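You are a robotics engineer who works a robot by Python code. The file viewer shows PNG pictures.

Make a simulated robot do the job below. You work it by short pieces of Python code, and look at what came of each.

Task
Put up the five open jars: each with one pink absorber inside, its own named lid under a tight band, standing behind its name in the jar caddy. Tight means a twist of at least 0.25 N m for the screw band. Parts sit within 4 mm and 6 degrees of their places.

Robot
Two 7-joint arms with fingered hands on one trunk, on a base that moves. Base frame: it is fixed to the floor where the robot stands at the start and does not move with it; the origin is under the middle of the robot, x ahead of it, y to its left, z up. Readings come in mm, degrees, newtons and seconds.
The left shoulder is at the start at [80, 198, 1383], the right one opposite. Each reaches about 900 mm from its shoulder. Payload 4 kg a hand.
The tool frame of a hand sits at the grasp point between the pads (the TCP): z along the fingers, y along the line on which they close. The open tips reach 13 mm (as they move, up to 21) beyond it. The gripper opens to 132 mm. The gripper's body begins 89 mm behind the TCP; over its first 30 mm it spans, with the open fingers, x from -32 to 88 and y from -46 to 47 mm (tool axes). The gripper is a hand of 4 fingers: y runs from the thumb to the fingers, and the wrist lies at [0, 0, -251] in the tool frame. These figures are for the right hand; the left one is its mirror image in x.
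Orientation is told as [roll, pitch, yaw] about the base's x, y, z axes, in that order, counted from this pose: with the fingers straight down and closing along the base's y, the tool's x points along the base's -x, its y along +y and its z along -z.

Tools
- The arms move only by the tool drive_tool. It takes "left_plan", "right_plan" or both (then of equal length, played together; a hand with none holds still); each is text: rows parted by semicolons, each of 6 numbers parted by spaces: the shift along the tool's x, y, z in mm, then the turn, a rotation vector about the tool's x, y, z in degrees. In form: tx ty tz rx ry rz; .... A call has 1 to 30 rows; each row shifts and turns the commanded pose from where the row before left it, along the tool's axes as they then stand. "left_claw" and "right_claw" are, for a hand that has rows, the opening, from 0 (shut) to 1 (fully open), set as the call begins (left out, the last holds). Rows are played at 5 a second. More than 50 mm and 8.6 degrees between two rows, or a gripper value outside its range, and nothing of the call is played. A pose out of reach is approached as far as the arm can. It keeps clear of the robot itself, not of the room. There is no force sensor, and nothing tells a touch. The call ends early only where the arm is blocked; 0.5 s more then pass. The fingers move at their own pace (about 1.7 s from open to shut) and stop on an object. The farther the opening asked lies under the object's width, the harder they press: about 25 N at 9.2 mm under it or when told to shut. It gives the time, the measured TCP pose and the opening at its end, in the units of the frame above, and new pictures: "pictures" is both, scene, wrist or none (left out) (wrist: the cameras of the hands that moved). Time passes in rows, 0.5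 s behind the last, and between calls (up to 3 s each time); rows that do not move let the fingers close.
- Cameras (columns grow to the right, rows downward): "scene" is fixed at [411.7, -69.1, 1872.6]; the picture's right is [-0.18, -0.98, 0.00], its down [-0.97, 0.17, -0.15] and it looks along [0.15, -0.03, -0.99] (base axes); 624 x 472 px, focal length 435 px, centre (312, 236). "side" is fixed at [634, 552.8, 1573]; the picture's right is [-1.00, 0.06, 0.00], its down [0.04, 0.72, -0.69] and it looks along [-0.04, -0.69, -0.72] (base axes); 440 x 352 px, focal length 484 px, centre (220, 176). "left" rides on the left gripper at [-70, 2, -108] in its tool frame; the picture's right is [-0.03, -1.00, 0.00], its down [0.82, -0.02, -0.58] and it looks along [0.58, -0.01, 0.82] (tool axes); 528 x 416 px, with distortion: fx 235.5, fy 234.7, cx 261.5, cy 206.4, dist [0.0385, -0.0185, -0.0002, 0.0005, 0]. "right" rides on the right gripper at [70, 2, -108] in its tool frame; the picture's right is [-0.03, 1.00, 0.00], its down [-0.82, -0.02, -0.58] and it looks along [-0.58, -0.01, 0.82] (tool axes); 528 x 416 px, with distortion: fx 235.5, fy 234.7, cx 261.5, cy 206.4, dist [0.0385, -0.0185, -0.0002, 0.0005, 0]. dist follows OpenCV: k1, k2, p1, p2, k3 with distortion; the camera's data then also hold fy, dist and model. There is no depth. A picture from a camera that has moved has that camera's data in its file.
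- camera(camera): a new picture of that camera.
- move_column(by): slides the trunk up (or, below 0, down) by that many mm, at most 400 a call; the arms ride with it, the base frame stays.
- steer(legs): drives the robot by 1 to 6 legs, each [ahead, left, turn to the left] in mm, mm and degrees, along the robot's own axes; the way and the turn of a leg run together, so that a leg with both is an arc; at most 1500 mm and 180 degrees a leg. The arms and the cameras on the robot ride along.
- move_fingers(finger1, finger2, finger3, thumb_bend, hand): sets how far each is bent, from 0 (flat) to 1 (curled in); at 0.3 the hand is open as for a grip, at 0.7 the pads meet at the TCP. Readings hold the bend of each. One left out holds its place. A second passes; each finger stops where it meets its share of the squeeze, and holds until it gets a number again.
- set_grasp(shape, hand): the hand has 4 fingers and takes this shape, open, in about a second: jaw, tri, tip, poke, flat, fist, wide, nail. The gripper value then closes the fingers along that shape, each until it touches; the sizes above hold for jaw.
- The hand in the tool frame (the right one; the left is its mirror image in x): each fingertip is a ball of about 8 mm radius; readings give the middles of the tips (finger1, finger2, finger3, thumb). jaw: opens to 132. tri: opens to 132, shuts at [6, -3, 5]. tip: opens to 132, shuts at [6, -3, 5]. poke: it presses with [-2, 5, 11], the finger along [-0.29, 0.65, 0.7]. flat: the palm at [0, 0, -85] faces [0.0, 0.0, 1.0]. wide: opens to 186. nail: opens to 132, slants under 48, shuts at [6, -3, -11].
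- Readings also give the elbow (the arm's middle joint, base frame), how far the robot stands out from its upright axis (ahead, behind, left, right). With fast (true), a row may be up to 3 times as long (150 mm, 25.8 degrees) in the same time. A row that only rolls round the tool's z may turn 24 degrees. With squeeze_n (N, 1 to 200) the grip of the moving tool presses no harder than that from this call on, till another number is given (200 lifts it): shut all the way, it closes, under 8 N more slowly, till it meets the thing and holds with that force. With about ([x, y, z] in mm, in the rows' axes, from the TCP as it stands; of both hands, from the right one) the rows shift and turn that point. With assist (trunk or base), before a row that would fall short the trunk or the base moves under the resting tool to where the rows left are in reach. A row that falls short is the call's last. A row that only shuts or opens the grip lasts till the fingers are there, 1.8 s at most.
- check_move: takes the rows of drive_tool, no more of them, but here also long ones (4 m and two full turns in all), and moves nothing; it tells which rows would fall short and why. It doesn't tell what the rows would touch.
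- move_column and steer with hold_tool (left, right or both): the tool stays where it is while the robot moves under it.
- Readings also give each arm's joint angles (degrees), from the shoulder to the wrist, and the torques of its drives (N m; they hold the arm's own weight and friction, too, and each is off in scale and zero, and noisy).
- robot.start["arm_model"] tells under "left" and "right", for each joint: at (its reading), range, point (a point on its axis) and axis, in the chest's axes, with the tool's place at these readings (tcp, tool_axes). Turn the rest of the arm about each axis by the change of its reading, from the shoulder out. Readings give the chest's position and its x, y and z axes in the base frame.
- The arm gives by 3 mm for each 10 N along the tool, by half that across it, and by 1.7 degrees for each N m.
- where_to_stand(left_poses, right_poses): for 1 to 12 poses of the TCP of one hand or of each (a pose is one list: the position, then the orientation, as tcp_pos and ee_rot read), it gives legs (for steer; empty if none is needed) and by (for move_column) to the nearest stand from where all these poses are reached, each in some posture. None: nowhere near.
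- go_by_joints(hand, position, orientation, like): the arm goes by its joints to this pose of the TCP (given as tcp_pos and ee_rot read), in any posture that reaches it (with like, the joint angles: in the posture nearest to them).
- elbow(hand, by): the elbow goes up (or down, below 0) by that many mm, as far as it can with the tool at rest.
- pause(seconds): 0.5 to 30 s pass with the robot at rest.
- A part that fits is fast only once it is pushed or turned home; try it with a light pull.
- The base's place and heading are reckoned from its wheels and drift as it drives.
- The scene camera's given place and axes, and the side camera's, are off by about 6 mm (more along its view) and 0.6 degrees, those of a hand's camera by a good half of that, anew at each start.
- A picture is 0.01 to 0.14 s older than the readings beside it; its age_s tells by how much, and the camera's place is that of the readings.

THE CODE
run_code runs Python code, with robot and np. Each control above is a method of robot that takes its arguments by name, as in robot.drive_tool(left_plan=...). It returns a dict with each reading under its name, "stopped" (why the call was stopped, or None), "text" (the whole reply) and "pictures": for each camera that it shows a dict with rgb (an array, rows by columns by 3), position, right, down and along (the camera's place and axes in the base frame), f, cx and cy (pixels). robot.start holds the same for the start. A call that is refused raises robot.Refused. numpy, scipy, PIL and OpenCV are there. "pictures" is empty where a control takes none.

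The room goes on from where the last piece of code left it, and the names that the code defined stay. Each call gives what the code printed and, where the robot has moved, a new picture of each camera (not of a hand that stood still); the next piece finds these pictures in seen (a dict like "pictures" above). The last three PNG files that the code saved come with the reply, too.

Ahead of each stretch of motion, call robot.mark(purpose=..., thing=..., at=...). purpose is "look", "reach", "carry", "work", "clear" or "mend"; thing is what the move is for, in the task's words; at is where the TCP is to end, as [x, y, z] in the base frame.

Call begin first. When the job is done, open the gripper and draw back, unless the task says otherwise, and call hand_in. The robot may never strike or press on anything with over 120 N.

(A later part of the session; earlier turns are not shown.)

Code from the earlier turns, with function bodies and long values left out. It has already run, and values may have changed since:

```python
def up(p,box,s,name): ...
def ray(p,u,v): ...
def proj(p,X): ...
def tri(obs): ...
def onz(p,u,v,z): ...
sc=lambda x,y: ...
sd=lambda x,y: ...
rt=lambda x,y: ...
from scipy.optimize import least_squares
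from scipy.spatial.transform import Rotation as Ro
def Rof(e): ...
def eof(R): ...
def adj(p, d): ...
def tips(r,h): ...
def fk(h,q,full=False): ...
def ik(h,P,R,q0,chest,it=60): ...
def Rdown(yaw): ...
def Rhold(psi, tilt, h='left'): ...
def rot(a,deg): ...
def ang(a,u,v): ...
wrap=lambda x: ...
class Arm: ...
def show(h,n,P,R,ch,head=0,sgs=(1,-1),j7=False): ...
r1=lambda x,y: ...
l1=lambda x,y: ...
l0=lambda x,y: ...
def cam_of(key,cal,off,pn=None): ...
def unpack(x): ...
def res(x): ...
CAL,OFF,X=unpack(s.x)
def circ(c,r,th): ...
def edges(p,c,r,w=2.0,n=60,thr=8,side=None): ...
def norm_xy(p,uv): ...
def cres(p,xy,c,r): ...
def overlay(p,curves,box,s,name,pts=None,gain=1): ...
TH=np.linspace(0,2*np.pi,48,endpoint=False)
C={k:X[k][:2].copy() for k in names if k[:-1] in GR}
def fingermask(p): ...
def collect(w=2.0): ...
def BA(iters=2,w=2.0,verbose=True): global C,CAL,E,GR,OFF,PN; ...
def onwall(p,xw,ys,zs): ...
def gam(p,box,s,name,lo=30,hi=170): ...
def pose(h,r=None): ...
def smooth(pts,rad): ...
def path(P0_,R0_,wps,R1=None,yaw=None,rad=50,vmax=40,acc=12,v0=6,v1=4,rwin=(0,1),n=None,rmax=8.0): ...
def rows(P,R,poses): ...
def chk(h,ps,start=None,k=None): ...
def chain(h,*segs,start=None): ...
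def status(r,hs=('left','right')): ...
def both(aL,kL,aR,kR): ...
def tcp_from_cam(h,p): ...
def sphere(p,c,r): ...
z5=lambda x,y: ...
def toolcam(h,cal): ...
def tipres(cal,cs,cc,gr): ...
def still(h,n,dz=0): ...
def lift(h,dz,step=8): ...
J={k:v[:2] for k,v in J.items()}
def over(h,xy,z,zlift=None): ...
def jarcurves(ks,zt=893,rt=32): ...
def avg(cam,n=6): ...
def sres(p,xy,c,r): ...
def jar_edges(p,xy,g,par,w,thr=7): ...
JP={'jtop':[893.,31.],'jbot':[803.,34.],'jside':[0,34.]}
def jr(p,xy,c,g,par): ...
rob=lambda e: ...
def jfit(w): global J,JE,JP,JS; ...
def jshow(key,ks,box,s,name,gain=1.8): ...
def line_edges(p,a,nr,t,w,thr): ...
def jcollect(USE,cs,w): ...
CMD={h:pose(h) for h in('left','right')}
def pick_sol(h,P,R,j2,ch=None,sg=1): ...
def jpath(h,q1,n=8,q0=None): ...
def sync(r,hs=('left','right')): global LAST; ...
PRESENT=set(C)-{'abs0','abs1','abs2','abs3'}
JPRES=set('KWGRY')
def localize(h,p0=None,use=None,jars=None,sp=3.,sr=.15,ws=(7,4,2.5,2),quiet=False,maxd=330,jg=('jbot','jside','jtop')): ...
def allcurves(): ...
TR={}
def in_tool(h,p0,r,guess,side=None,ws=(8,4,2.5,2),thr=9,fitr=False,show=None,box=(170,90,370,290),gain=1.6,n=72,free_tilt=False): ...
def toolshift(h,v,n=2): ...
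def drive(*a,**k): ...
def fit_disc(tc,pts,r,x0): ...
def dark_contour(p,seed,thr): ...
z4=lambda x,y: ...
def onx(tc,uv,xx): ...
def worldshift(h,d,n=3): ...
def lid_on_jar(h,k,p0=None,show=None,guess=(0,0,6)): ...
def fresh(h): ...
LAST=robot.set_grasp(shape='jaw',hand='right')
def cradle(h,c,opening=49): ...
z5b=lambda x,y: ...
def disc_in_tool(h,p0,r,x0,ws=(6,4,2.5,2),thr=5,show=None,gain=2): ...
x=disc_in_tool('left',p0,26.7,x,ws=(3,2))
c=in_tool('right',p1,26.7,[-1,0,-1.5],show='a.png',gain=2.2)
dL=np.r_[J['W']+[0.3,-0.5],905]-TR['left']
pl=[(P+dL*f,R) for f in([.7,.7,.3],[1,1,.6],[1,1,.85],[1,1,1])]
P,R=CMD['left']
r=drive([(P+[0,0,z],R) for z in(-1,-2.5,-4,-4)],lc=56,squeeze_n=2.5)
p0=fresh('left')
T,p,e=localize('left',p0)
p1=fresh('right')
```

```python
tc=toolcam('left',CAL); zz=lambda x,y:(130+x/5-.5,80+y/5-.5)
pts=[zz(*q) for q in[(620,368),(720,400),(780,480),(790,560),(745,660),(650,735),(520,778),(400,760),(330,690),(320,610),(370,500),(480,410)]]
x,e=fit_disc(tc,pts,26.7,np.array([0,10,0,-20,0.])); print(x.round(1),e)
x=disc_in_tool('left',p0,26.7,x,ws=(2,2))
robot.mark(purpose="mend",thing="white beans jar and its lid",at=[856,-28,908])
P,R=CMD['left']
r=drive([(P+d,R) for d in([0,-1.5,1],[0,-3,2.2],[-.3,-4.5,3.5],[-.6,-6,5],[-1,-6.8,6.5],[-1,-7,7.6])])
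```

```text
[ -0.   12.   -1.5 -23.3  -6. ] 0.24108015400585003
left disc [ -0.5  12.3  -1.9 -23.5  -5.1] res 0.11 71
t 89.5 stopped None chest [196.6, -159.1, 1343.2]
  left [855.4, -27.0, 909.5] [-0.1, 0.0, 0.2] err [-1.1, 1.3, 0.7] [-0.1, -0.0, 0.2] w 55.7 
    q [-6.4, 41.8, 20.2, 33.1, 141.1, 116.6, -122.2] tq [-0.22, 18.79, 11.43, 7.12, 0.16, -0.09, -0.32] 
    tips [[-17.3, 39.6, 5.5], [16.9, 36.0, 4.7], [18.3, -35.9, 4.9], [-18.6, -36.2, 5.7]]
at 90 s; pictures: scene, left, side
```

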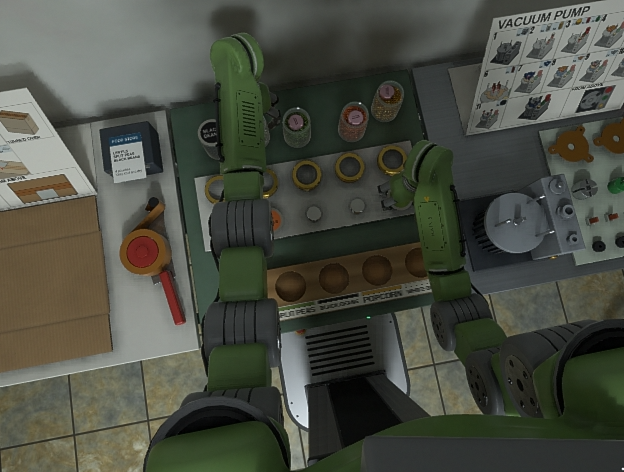

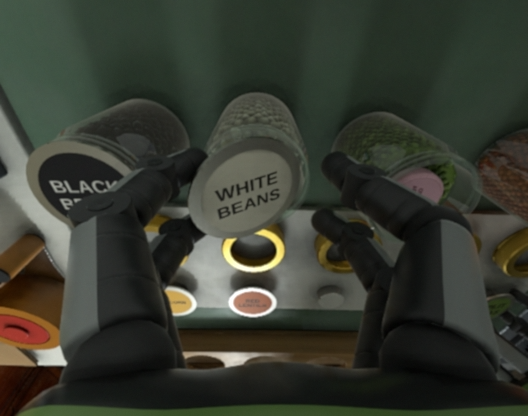

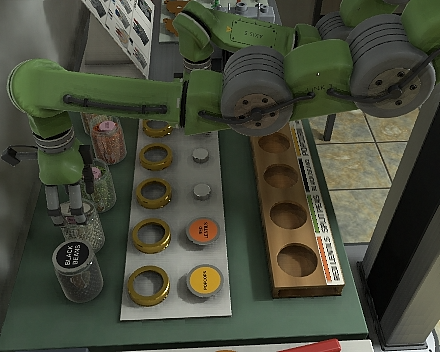

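```python
def jar_in_image(p,k,guess=None,ws=(5,3,2)):
    c=np.array(J[k] if guess is None else guess,float)
    for w in ws:
        Es=[(g,jar_edges(p,c,g,JP[g],w,4)) for g in('jbot','jside')]; Es=[(g,norm_xy(p,e)) for g,e in Es if len(e)>=3]
        s=least_squares(lambda c:np.concatenate([rob(jr(p,xy,c,g,JP[g])/.5) for g,xy in Es]),c); c=s.x
    print(' jar',k,c.round(1),'was',J[k].round(1),[(g,len(xy),np.abs(jr(p,xy,c,g,JP[g])).mean().round(2)) for g,xy in Es]); return c
p0=fresh('left'); JPRES.discard('W'); T,p,e=localize('left',p0); JPRES.add('W'); TR['left']=T
cW=jar_in_image(p,'W')
x=disc_in_tool('left',p0,26.7,[-.5,9,3,-18,-3],ws=(7,5,3,2),show='b.png',gain=1.5)
R=tcp_from_cam('left',p0)[1]; print('lid world',(T+R@x[:3]).round(1))
overlay(p,allcurves(),(130,80,390,280),5,'a.png',None,1.6)
```

```text
left true tcp [856.6 -27.3 908.5] rot [-0.17  0.    0.12] true-read [ 1.23  1.29 -0.64 -0.01 -0.   -0.07] true-cmd [ 0.2  1.  -0.4] sd [0.22 0.37 0.42]
    [('band2', '', 16, 12), ('band1', '', 25, 17), ('R', 'jbot', 8, 8), ('G', 'jbot', 17, 17), ('G', 'jside', 12, 12), ('K', 'jbot', 19, 19), ('K', 'jside', 12, 12)]
 jar W [856.8 -20.7] was [856.2 -21.3] [('jbot', 22, np.float64(0.06)), ('jside', 24, np.float64(0.04))]
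left disc [ -3.8   9.2  -6.  -32.   -3.4] res 0.47 63
lid world [860.4 -18.1 914.5]
at 90 s; pictures: b.png, a.png
```

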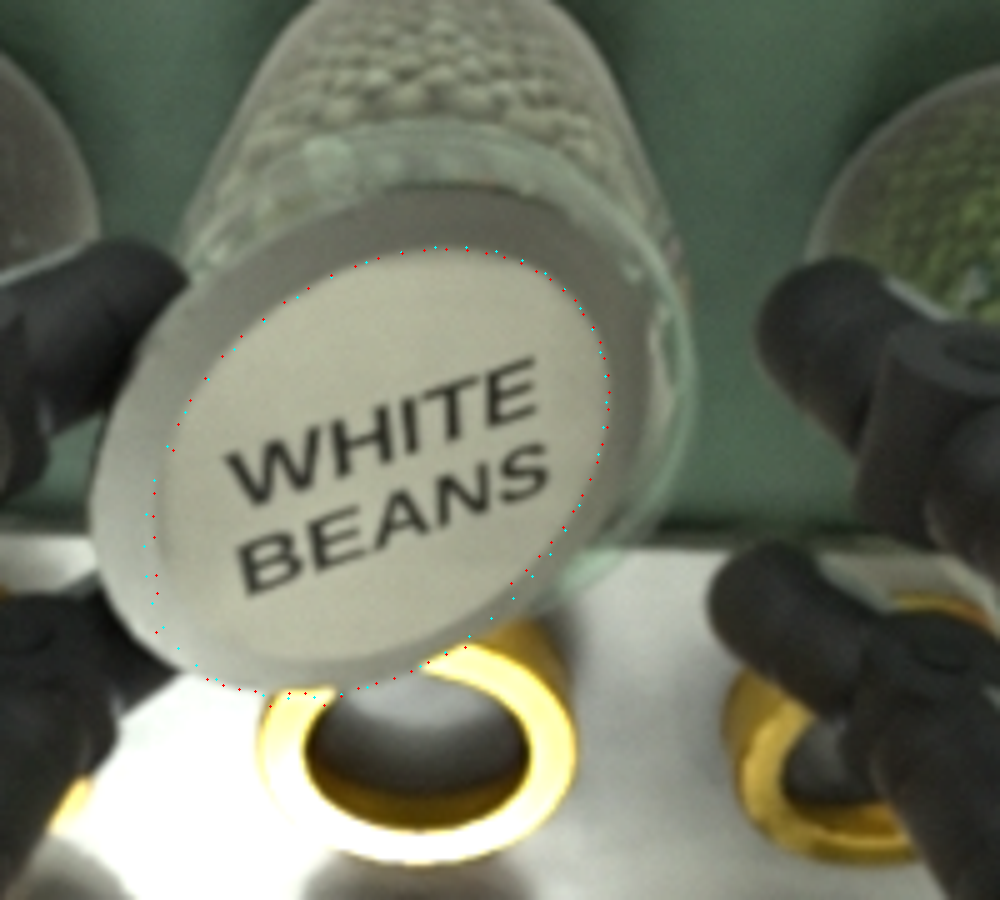

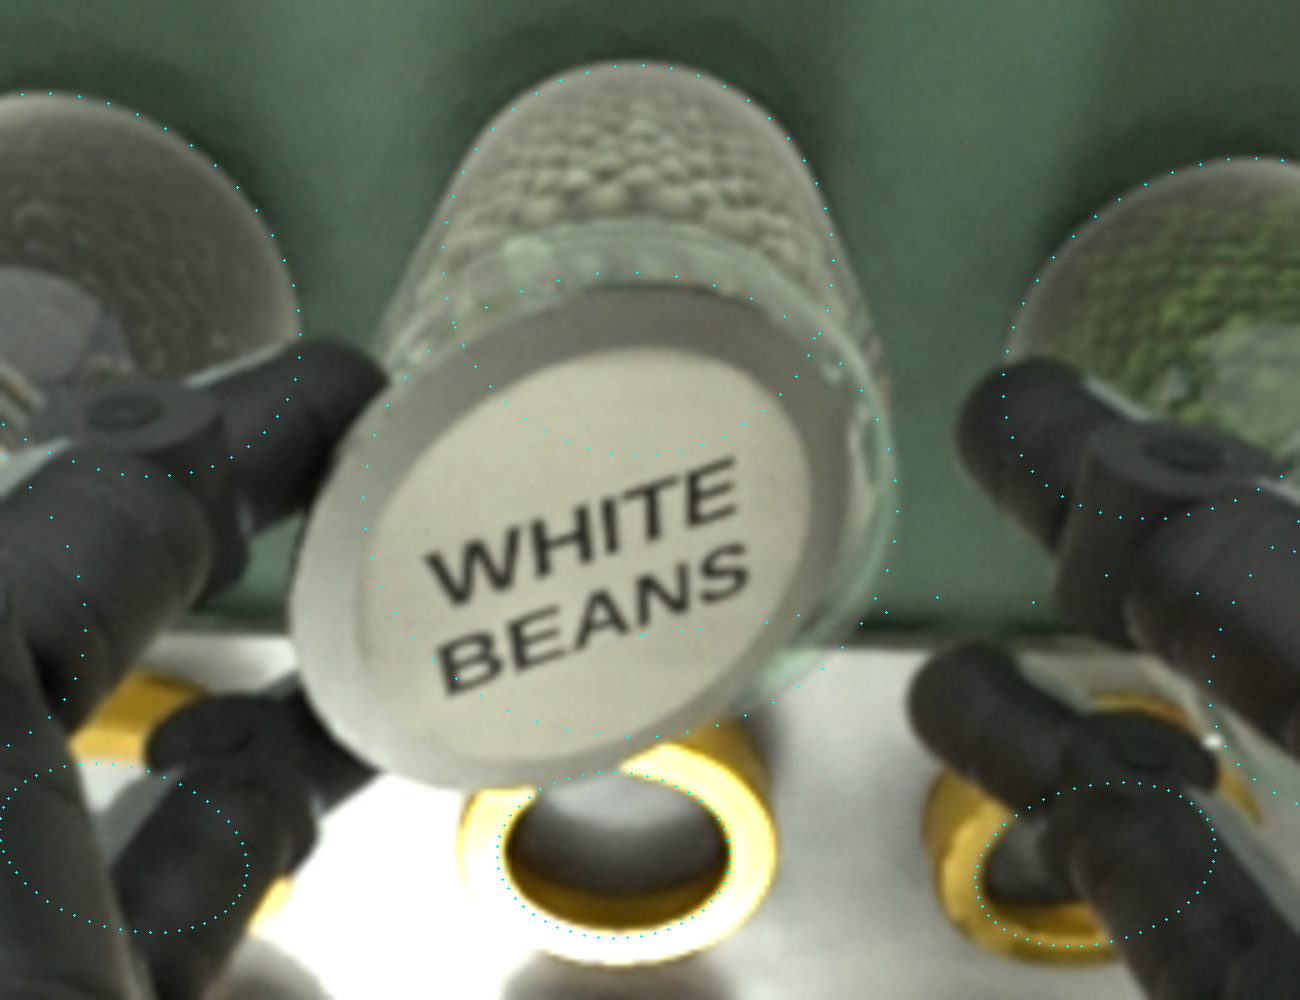

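```python
J['W']=cW
P,R=CMD['left']; d=np.r_[J['W']+[0,1],901.5]-TR['left']; print(d)
r=drive([(P+d*f,R) for f in([0,0,0],[.2,.2,0],[.5,.45,.1],[.7,.7,.35],[1,.9,.7],[1,1,1])],lc=72,squeeze_n=2.5)
```

```text
[ 0.19475387  7.53798026 -6.9718737 ]
t 91.6 stopped None chest [196.4, -159.3, 1343.2]
  left [856.6, -20.5, 901.6] [-0.1, 0.0, 0.2] err [-0.1, 0.2, -0.3] [-0.1, -0.0, 0.2] w 71.4 
    q [-5.6, 41.8, 19.4, 32.9, 141.8, 115.3, -122.3] tq [0.25, 20.09, 10.85, 6.95, 0.11, -0.29, -0.18] 
    tips [[-17.9, 43.9, 4.4], [18.5, 42.4, 4.9], [17.9, -42.7, 5.2], [-18.3, -42.7, 5.2]]
at 92 s; pictures: scene, left, side
```

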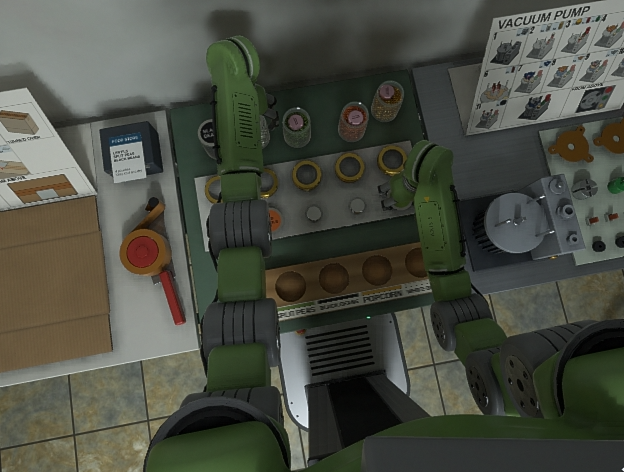

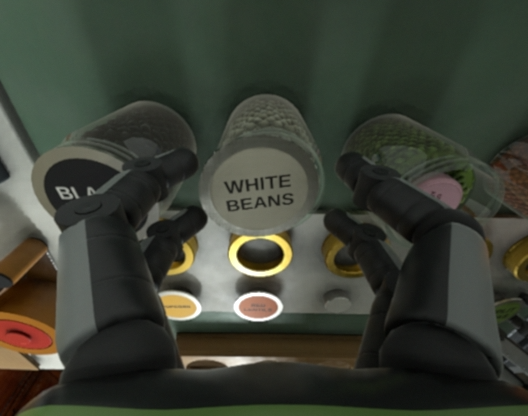

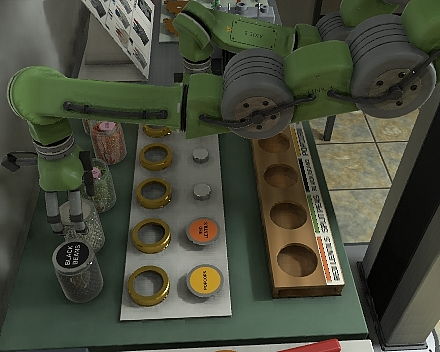

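```python
p0=fresh('left'); TR['left'],p,e=localize('left',p0)
x=disc_in_tool('left',p0,26.7,[0,4.5,4.5,0,0],ws=(4,3,2,2),show='a.png',gain=1.5)
R=tcp_from_cam('left',p0)[1]; print('lid world',(TR['left']+R@x[:3]).round(1),J['W'])
```

```text
left true tcp [856.7 -19.6 902.3] rot [-0.14  0.01  0.07] true-read [ 0.72  0.96 -0.2   0.01 -0.   -0.09] true-cmd [0.1 1.1 0.5] sd [0.19 0.21 0.38]
    [('band2', '', 15, 10), ('band0', '', 16, 14), ('band1', '', 27, 24), ('R', 'jbot', 6, 5), ('G', 'jbot', 17, 17), ('G', 'jside', 12, 12), ('K', 'jbot', 20, 20), ('K', 'jside', 17, 17), ('W', 'jbot', 22, 22), ('W', 'jside', 24, 24)]
left disc [-1.7  3.8  2.7 -5.2 -1.2] res 0.1 67
lid world [858.4 -15.8 899.6] [856.82938185 -20.71921717]
at 92 s; pictures: a.png
```

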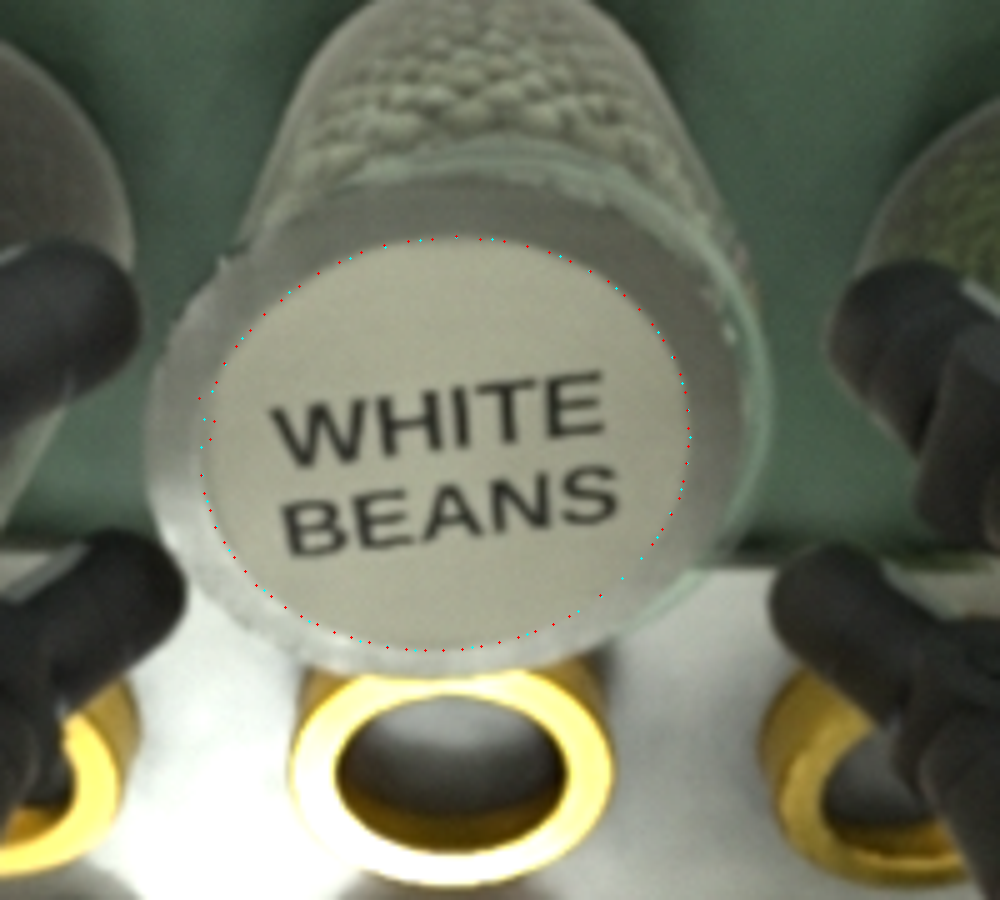

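```python
P,R=CMD['left']; d=np.r_[J['W']+[0,-0.3],905.0]-TR['left']; print(d)
robot.mark(purpose="work",thing="WHITE BEANS lid",at=[*J['W'].tolist(),905])
r=drive([(P+d,R)]*4,lc=58,squeeze_n=2)
```

```text
[ 0.1143897  -1.41611504  2.66982549]
t 92.6 stopped None chest [196.4, -159.3, 1343.2]
  left [857.0, -21.9, 904.1] [-0.2, 0.0, 0.2] err [0.2, 0.3, -0.4] [-0.2, -0.0, 0.2] w 57.5 
    q [-5.8, 41.8, 19.6, 32.9, 141.7, 115.6, -122.3] tq [0.22, 19.49, 10.99, 6.9, 0.09, -0.22, -0.28] 
    tips [[-17.6, 36.7, 4.4], [18.5, 36.1, 4.9], [18.1, -37.8, 6.6], [-17.9, -36.4, 6.0]]
at 93 s; pictures: scene, left, side
```

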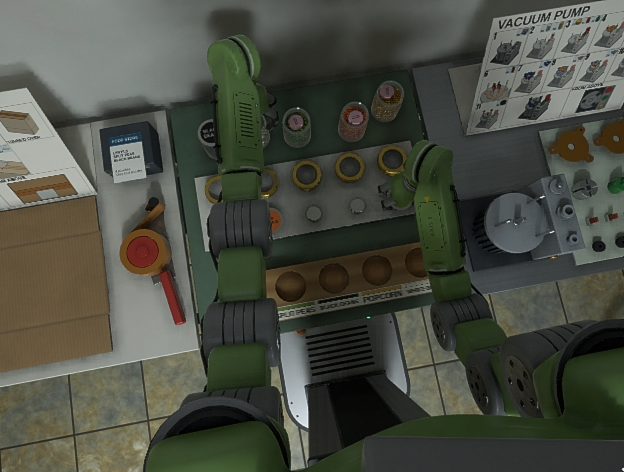

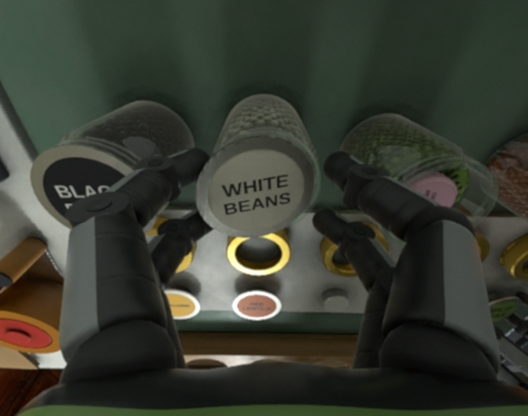

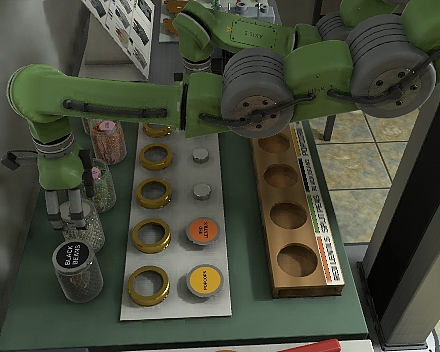

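```python
p0=fresh('left'); TR['left'],p,e=localize('left',p0,quiet=True); print(TR['left'].round(1))
x=disc_in_tool('left',p0,26.7,[0,1,7,0,0],ws=(4,3,2,2),show='a.png',gain=1.5)
R=tcp_from_cam('left',p0)[1]; print('lid world',(TR['left']+R@x[:3]).round(1),J['W'])
```

```text
[856.9 -21.5 904.2]
left disc [-2.6  2.3  1.1  3.9 -8.1] res 0.4 43
lid world [859.5 -19.2 903.1] [856.82938185 -20.71921717]
at 93 s; pictures: a.png
```

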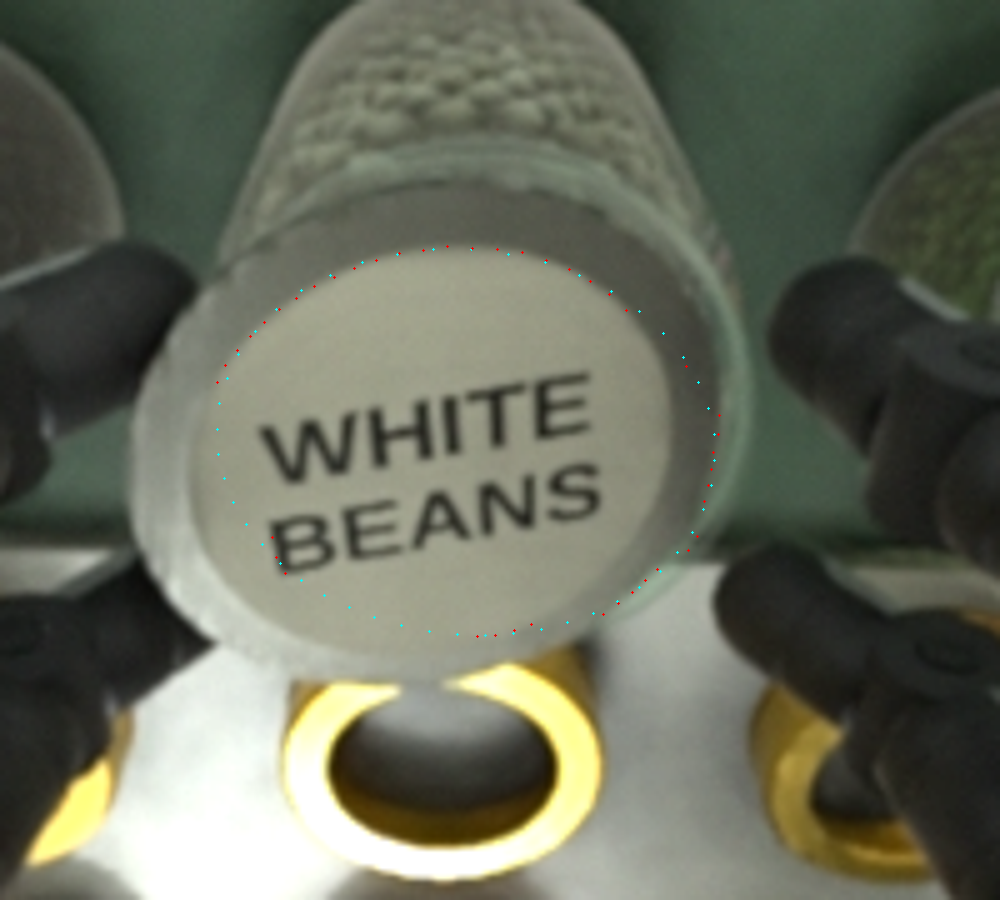

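```python
tc=toolcam('left',CAL); zb=lambda x,y:(170+x/5-.5,100+y/5-.5)
pts=[zb(*q) for q in[(450,246),(560,265),(640,330),(671,420),(650,520),(580,605),(480,648),(380,655),(270,625),(200,540),(195,440),(245,335),(340,270)]]
x,e=fit_disc(tc,pts,26.7,np.array([0,5,2,-10,0.])); x=disc_in_tool('left',p0,26.7,x,ws=(1.5,1.5)); print('lid world',(TR['left']+R@x[:3]).round(1))
p1=fresh('right'); JP_=set(JPRES); PRESENT.discard('lid4')
T1,pr_,e=localize('right',p1)
overlay(pr_,[circ([*C['lid3'],z],18,TH) for z in(820,824)]+[circ([*C['lid3'],808],18,TH)],(405,135,515,225),10,'a.png',None,2.2)
ps=dict(cam_of('sd0',CAL,OFF)); ps['rgb']=fresh('side')['rgb']
overlay(ps,[circ([*C['lid2'],z],18,TH) for z in(820,)]+[circ([*C['lid2'],808],18,TH)],(180,175,225,210),20,'b.png',None,1.4)
gam(fresh('side'),(45,190,115,280),12,'c.png',0,170)
```

```text
left disc [ -1.4   5.    1.6 -12.5  -2.9] res 0.07 66
lid world [858.3 -16.6 902.6]
right true tcp [ 630.4 -348.9  823.9] rot [0.09 0.11 0.01] true-read [-0.46  0.04 -0.57 -0.01  0.    0.  ] true-cmd [-0.7  0.6  0.2] sd [0.56 0.34 0.51]
    [('band2', '', 11, 11), ('band4', '', 27, 27)]
at 93 s; pictures: a.png, b.png, c.png
```

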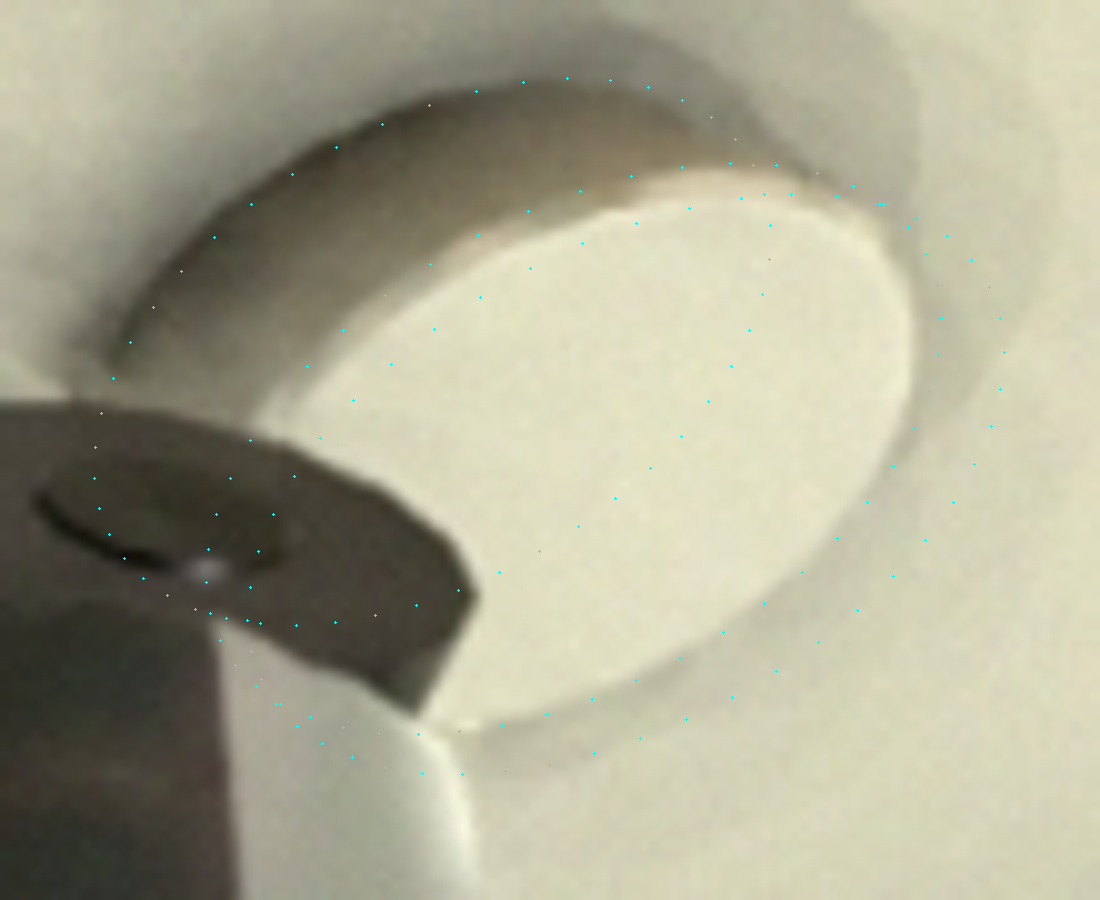

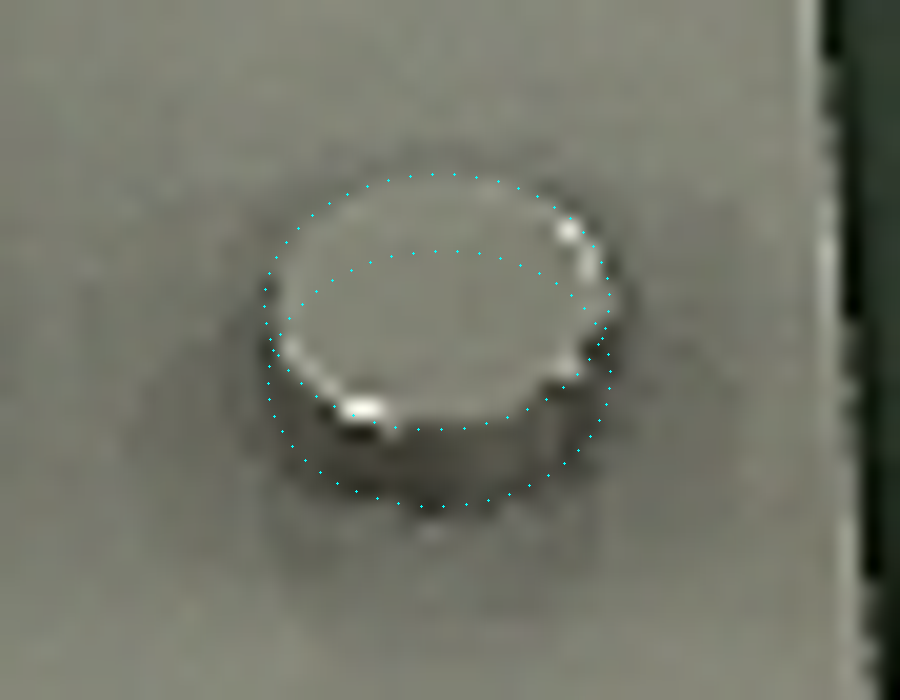

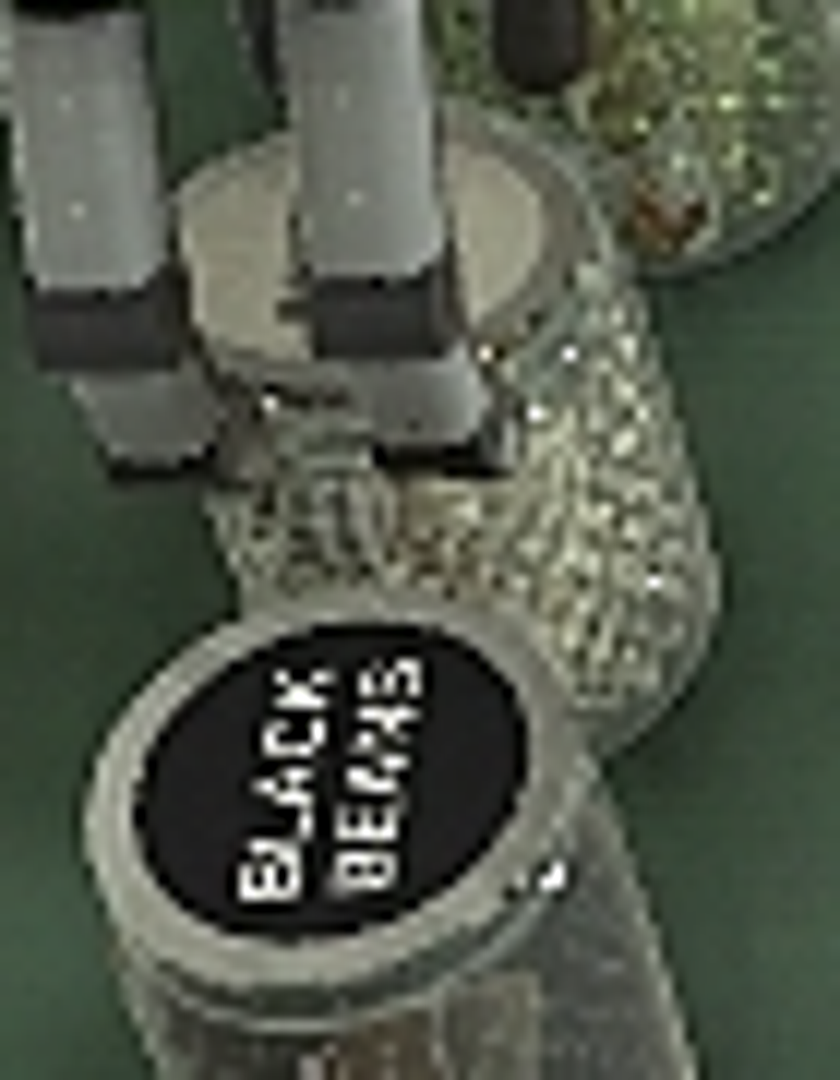

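```python
P,R=CMD['left']; d=np.r_[J['W']+[0,0],910.3]-TR['left']; print(d)
robot.mark(purpose="mend",thing="WHITE BEANS lid",at=[*J['W'].tolist(),910])
r=drive([(P+d*[1,1,f],R) for f in(0,0,0,.5,1)],lc=70,squeeze_n=2,quiet=True,pictures='wrist'); print(r['left_grip_width'])
x=disc_in_tool('left',r['pictures']['left'],26.7,[-1.5,4.5,10.5,-5,-1],ws=(3,2,2))
if abs(x[3])<8:
    r=drive(still('left',4),lc=53,squeeze_n=2)
```

```text
[-0.08474342  0.80965951  6.08654976]
69.7
left disc [-1.3  5.  10.7 -4.9 -1.1] res 0.09 65
t 96.1 stopped None chest [196.4, -159.1, 1343.2]
  left [857.3, -22.4, 911.2] [-0.1, 0.0, 0.2] err [0.6, -1.1, 0.6] [-0.1, -0.0, 0.2] w 52.8 
    q [-5.8, 41.5, 20.7, 33.1, 140.9, 117.0, -123.1] tq [-0.69, 19.21, 10.81, 6.99, 0.35, -0.01, -0.24] 
    tips [[-18.6, 35.9, 5.5], [18.6, 35.3, 5.9], [17.6, -33.4, 4.8], [-17.9, -34.1, 6.0]]
at 96 s; pictures: scene, left, side
```

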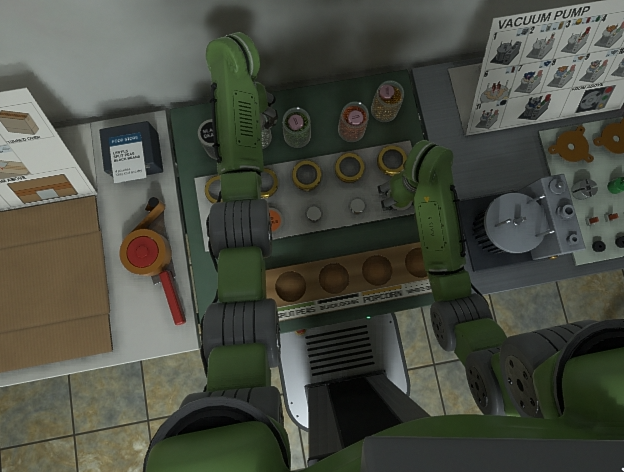

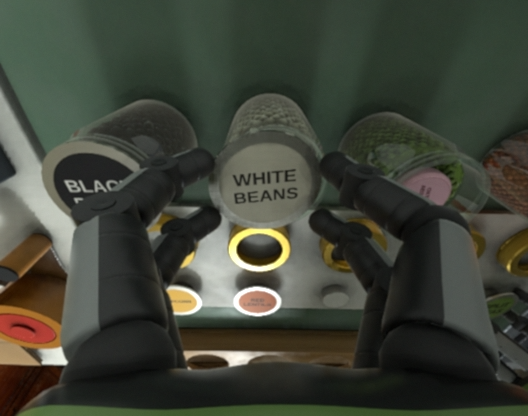

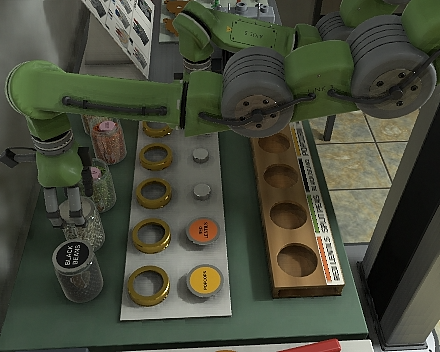

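```python
p0=fresh('left'); JPRES.discard('W'); TR['left'],p,e=localize('left',p0,quiet=True); JPRES.add('W'); print(TR['left'].round(1))
cW=jar_in_image(p,'W')
x=disc_in_tool('left',p0,26.7,[-1,0,11,0,0],ws=(4,3,2,2),show='a.png',gain=1.5)
R=tcp_from_cam('left',p0)[1]; print('lid world',(TR['left']+R@x[:3]).round(1))
overlay(p,allcurves(),(130,80,390,280),5,'b.png',None,1.6)
```

```text
[857.1 -20.6 910.6]
 jar W [856.7 -25.2] was [856.8 -20.7] [('jbot', 22, np.float64(0.05)), ('jside', 24, np.float64(0.07))]
left disc [-1.1  0.3 10.7 -4.5 -1.2] res 0.09 68
lid world [858.3 -20.3 899.9]
at 96 s; pictures: a.png, b.png
```

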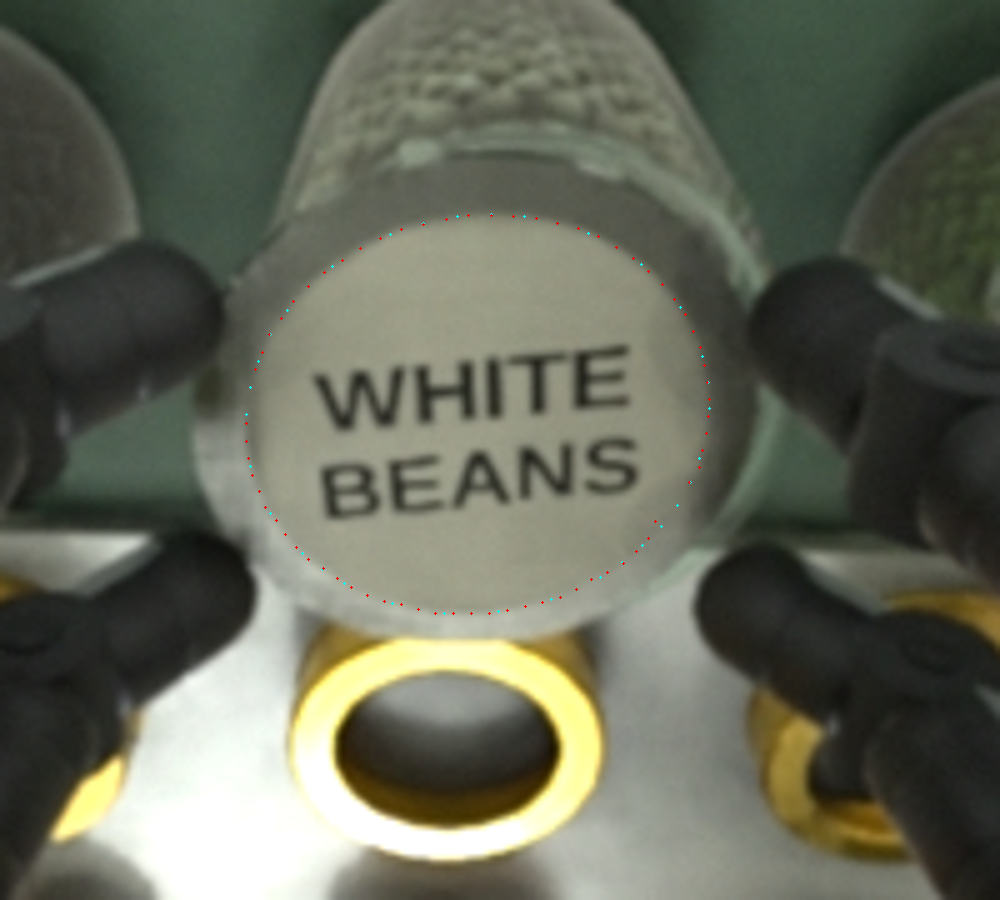

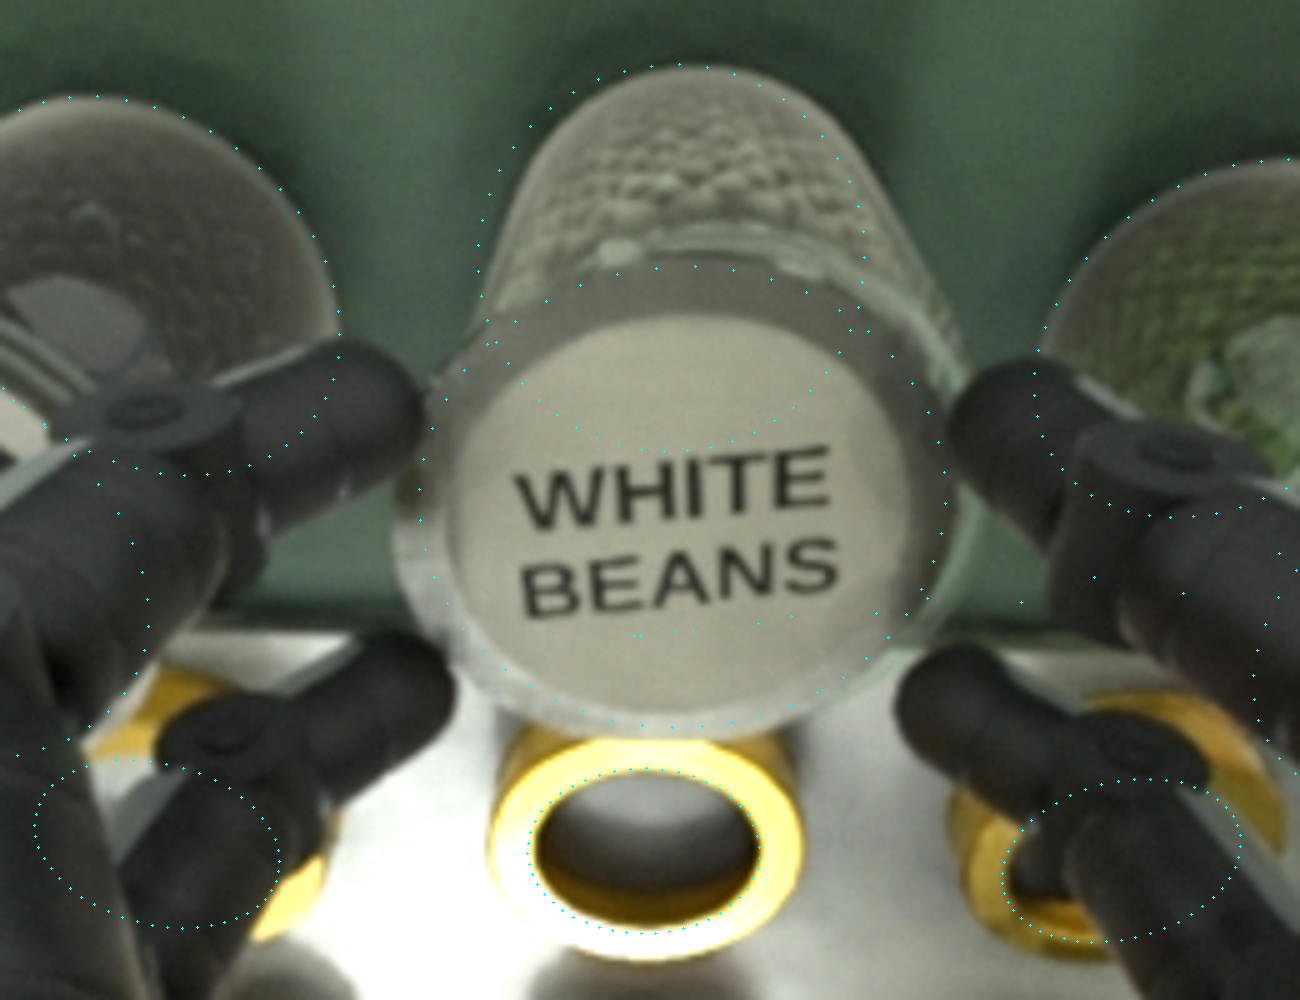

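```python
J['W']=cW; lidW=TR['left']+R@x[:3]
P,R=CMD['left']; off=P-TR['left']; tgt=np.r_[lidW[0],lidW[1]+28-39,913.0]+off
robot.mark(purpose="mend",thing="WHITE BEANS lid",at=(tgt-off).tolist())
ps=[(P,R),(P+[0,0,4],R),(np.r_[.6*P[:2]+.4*tgt[:2],tgt[2]+6],R),(tgt+[0,0,6],R),(tgt+[0,0,3],R),(tgt+[0,0,1],R),(tgt,R)]
r=drive(ps,lc=62,squeeze_n=2)
```

```text
t 98.0 stopped None chest [195.7, -157.9, 1342.7]
  left [858.6, -31.7, 914.5] [0.0, 0.0, 0.3] err [0.8, 0.4, 1.5] [0.0, 0.0, 0.3] w 61.3 
    q [-6.8, 42.5, 20.2, 32.6, 140.8, 116.9, -122.0] tq [-1.0, 18.8, 9.72, 6.37, 0.41, -0.25, -0.18] 
    tips [[-17.8, 38.7, 4.9], [18.0, 40.2, 5.4], [17.3, -38.4, 4.7], [-18.3, -39.6, 5.9]]
at 98 s; pictures: scene, left, side
```

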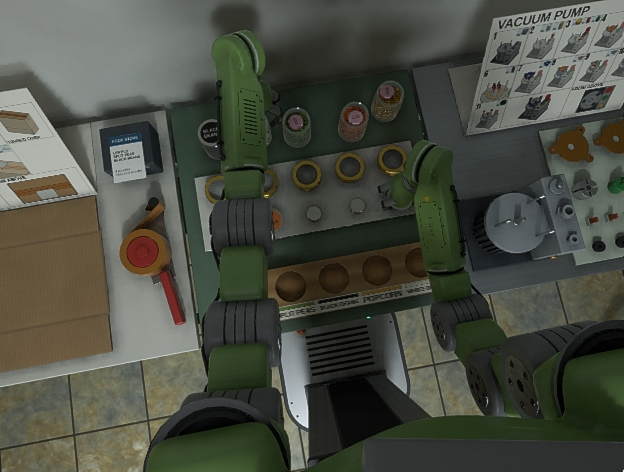

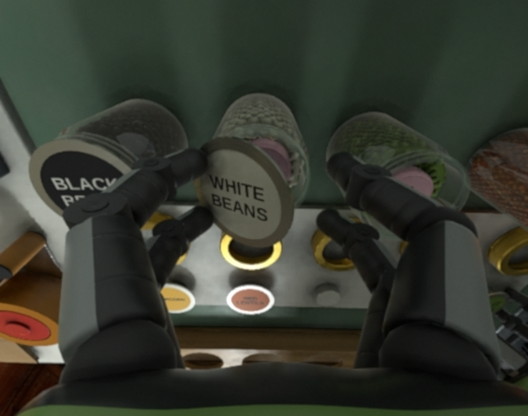

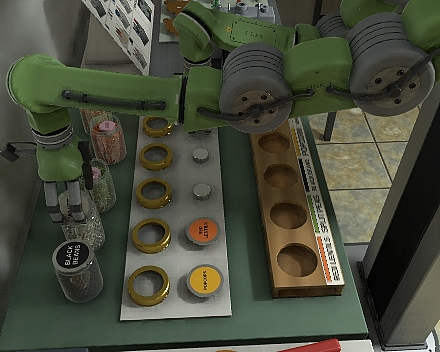

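```python
p0=fresh('left'); JPRES.discard('W'); TR['left'],p,e=localize('left',p0,quiet=True); JPRES.add('W'); print(TR['left'].round(1))
cW=jar_in_image(p,'W'); R=tcp_from_cam('left',p0)[1]
x=disc_in_tool('left',p0,26.7,np.r_[R.T@(lidW+[0,0,.5]-TR['left']),-1,0],ws=(3,2,2),show='a.png',gain=1.5)
print('lid world',(TR['left']+R@x[:3]).round(1))
```

```text
[857.7 -30.7 913.1]
 jar W [856.8 -25.4] was [856.7 -25.2] [('jbot', 22, np.float64(0.07)), ('jside', 24, np.float64(0.05))]
left disc [-0.7 11.1 12.6  0.3  2.5] res 0.46 35
lid world [858.4 -19.6 900.5]
at 98 s; pictures: a.png
```

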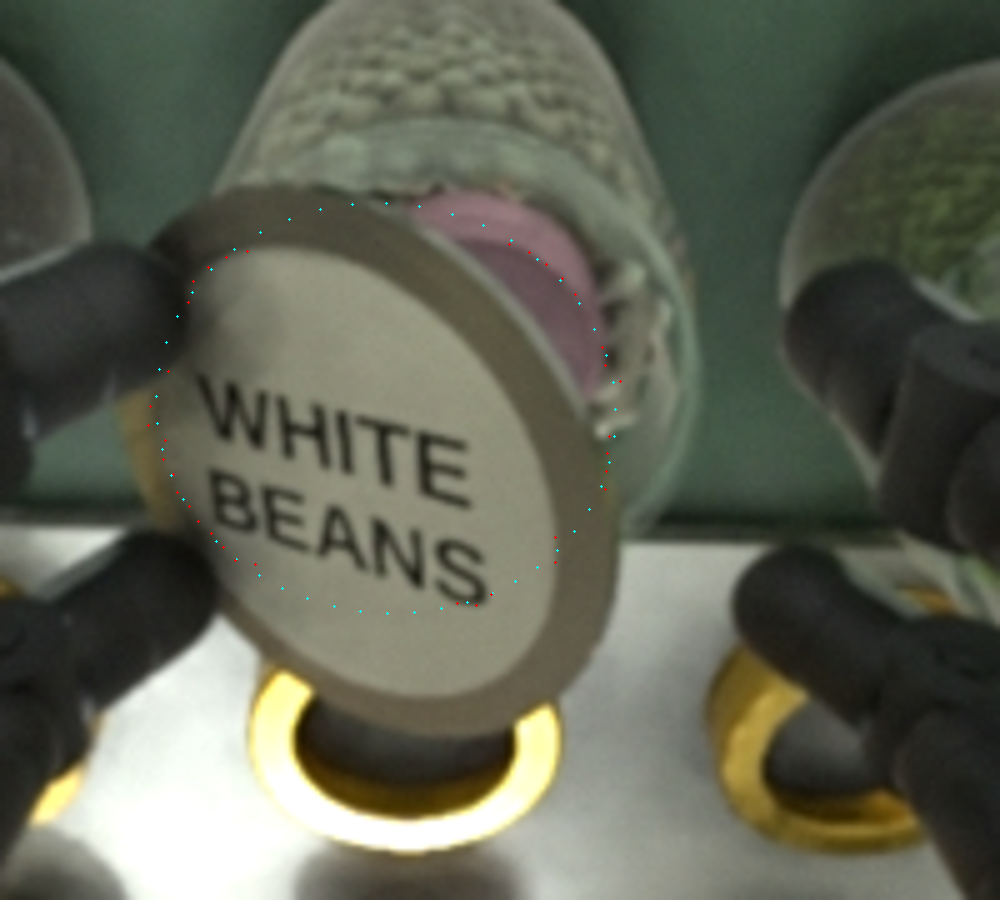

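```python
tc=toolcam('left',CAL)
pts=[zb(*q) for q in[(280,246),(380,270),(470,340),(535,440),(557,540),(535,635),(470,688),(400,693),(310,660),(230,580),(175,480),(195,280)]]
x,e=fit_disc(tc,pts,26.7,np.array([0,12,0,30,0.])); print(x.round(1),e)
x=disc_in_tool('left',p0,26.7,x,ws=(1.5,1.5),show='a.png',gain=1.5)
cw=TR['left']+R@x[:3]; Rl=R@Ro.from_rotvec(np.radians([x[3],x[4],0])).as_matrix(); J['W']=cW
print('centre rel jar',(cw-np.r_[cW,894.9]).round(1))
for nm,v in(('top edge +y',[0,32.4,0]),('bottom edge +y',[0,32.4,2]),('boss +y',[0,26,6]),('top edge -y',[0,-32.4,0]),('edge at x18',[18,27,0])): print(nm,(cw+Rl@np.array(v,float)-np.r_[cW,894.9]).round(1))
print('balls',(TR['left']+np.array(LAST['left_fingertips'])@R.T-np.r_[cW,894.9]).round(1))
gam(fresh('side'),(45,180,115,270),12,'b.png',0,170)
```

```text
[-0.2 15.6  0.6 32.8  1.8] 0.15180573516897175
left disc [-0.2 15.9 -0.1 32.1  0.8] res 0.19 64
centre rel jar [ 1.1 10.5 18.3]
top edge +y [ 1.  38.   1.1]
bottom edge +y [ 0.9 36.9 -0.6]
boss +y [ 0.9 29.4 -0.6]
top edge -y [  1.3 -16.9  35.5]
edge at x18 [-17.   33.4   4.2]
balls [[ 18.7  33.4  13.3]
 [-17.1  34.8  12.8]
 [-16.3 -43.8  13.5]
 [ 19.3 -44.9  12.4]]
at 98 s; pictures: a.png, b.png
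```

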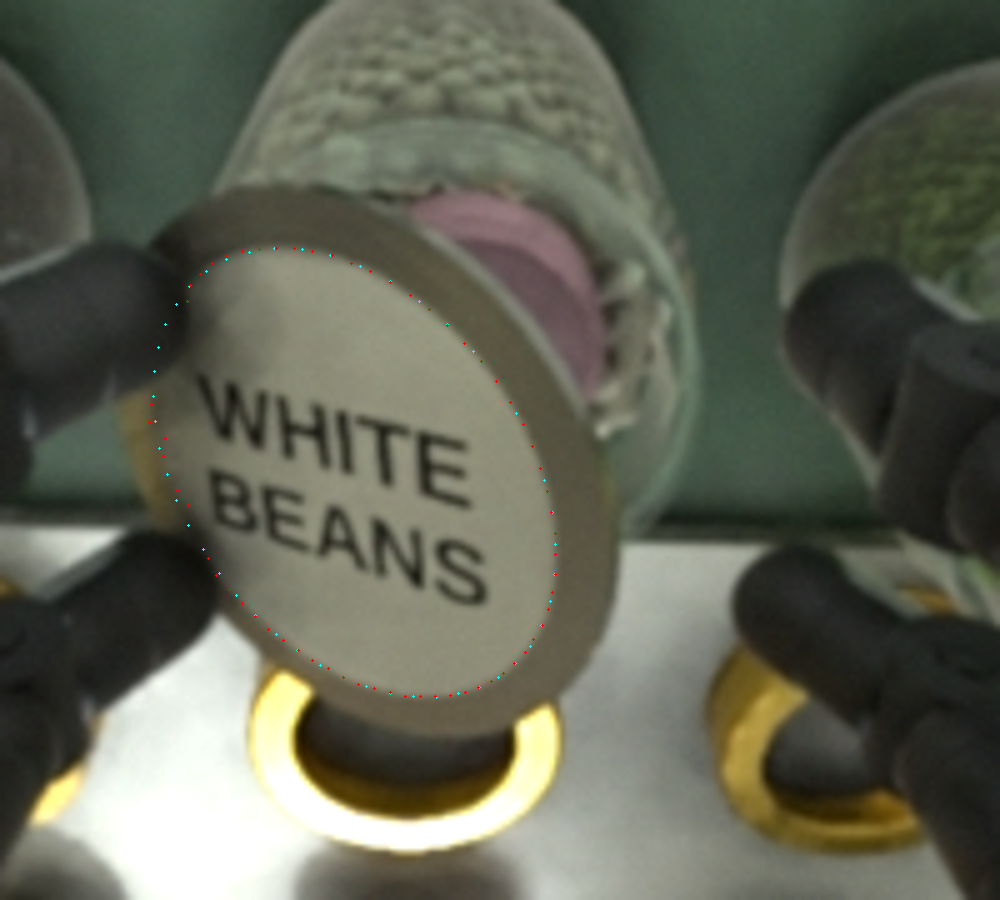

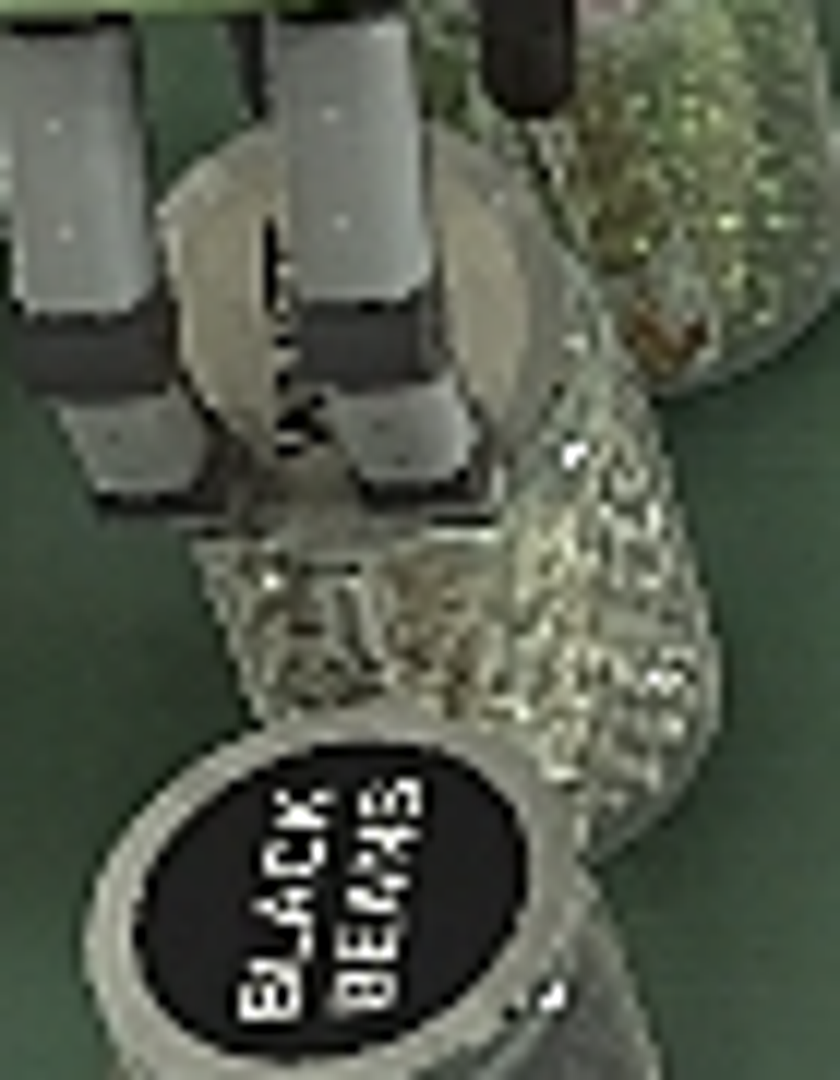

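```python
P,R=CMD['left']
r=drive([(P+np.array([-1.2,-9.5,0.6])*f,R) for f in(.12,.27,.42,.57,.72,.87,1)])
```

```text
t 99.7 stopped None chest [195.9, -159.2, 1344.7]
  left [857.7, -40.9, 915.5] [-0.2, 0.0, 0.2] err [1.1, 0.7, 1.9] [-0.2, -0.0, 0.2] w 61.2 
    q [-7.7, 42.5, 20.2, 32.7, 140.9, 117.1, -121.3] tq [-0.68, 19.69, 10.82, 6.98, 0.05, -0.2, -0.25] 
    tips [[-18.3, 39.6, 6.2], [17.7, 38.7, 6.4], [17.3, -38.4, 4.7], [-18.3, -39.6, 5.9]]
at 100 s; pictures: scene, left, side
```

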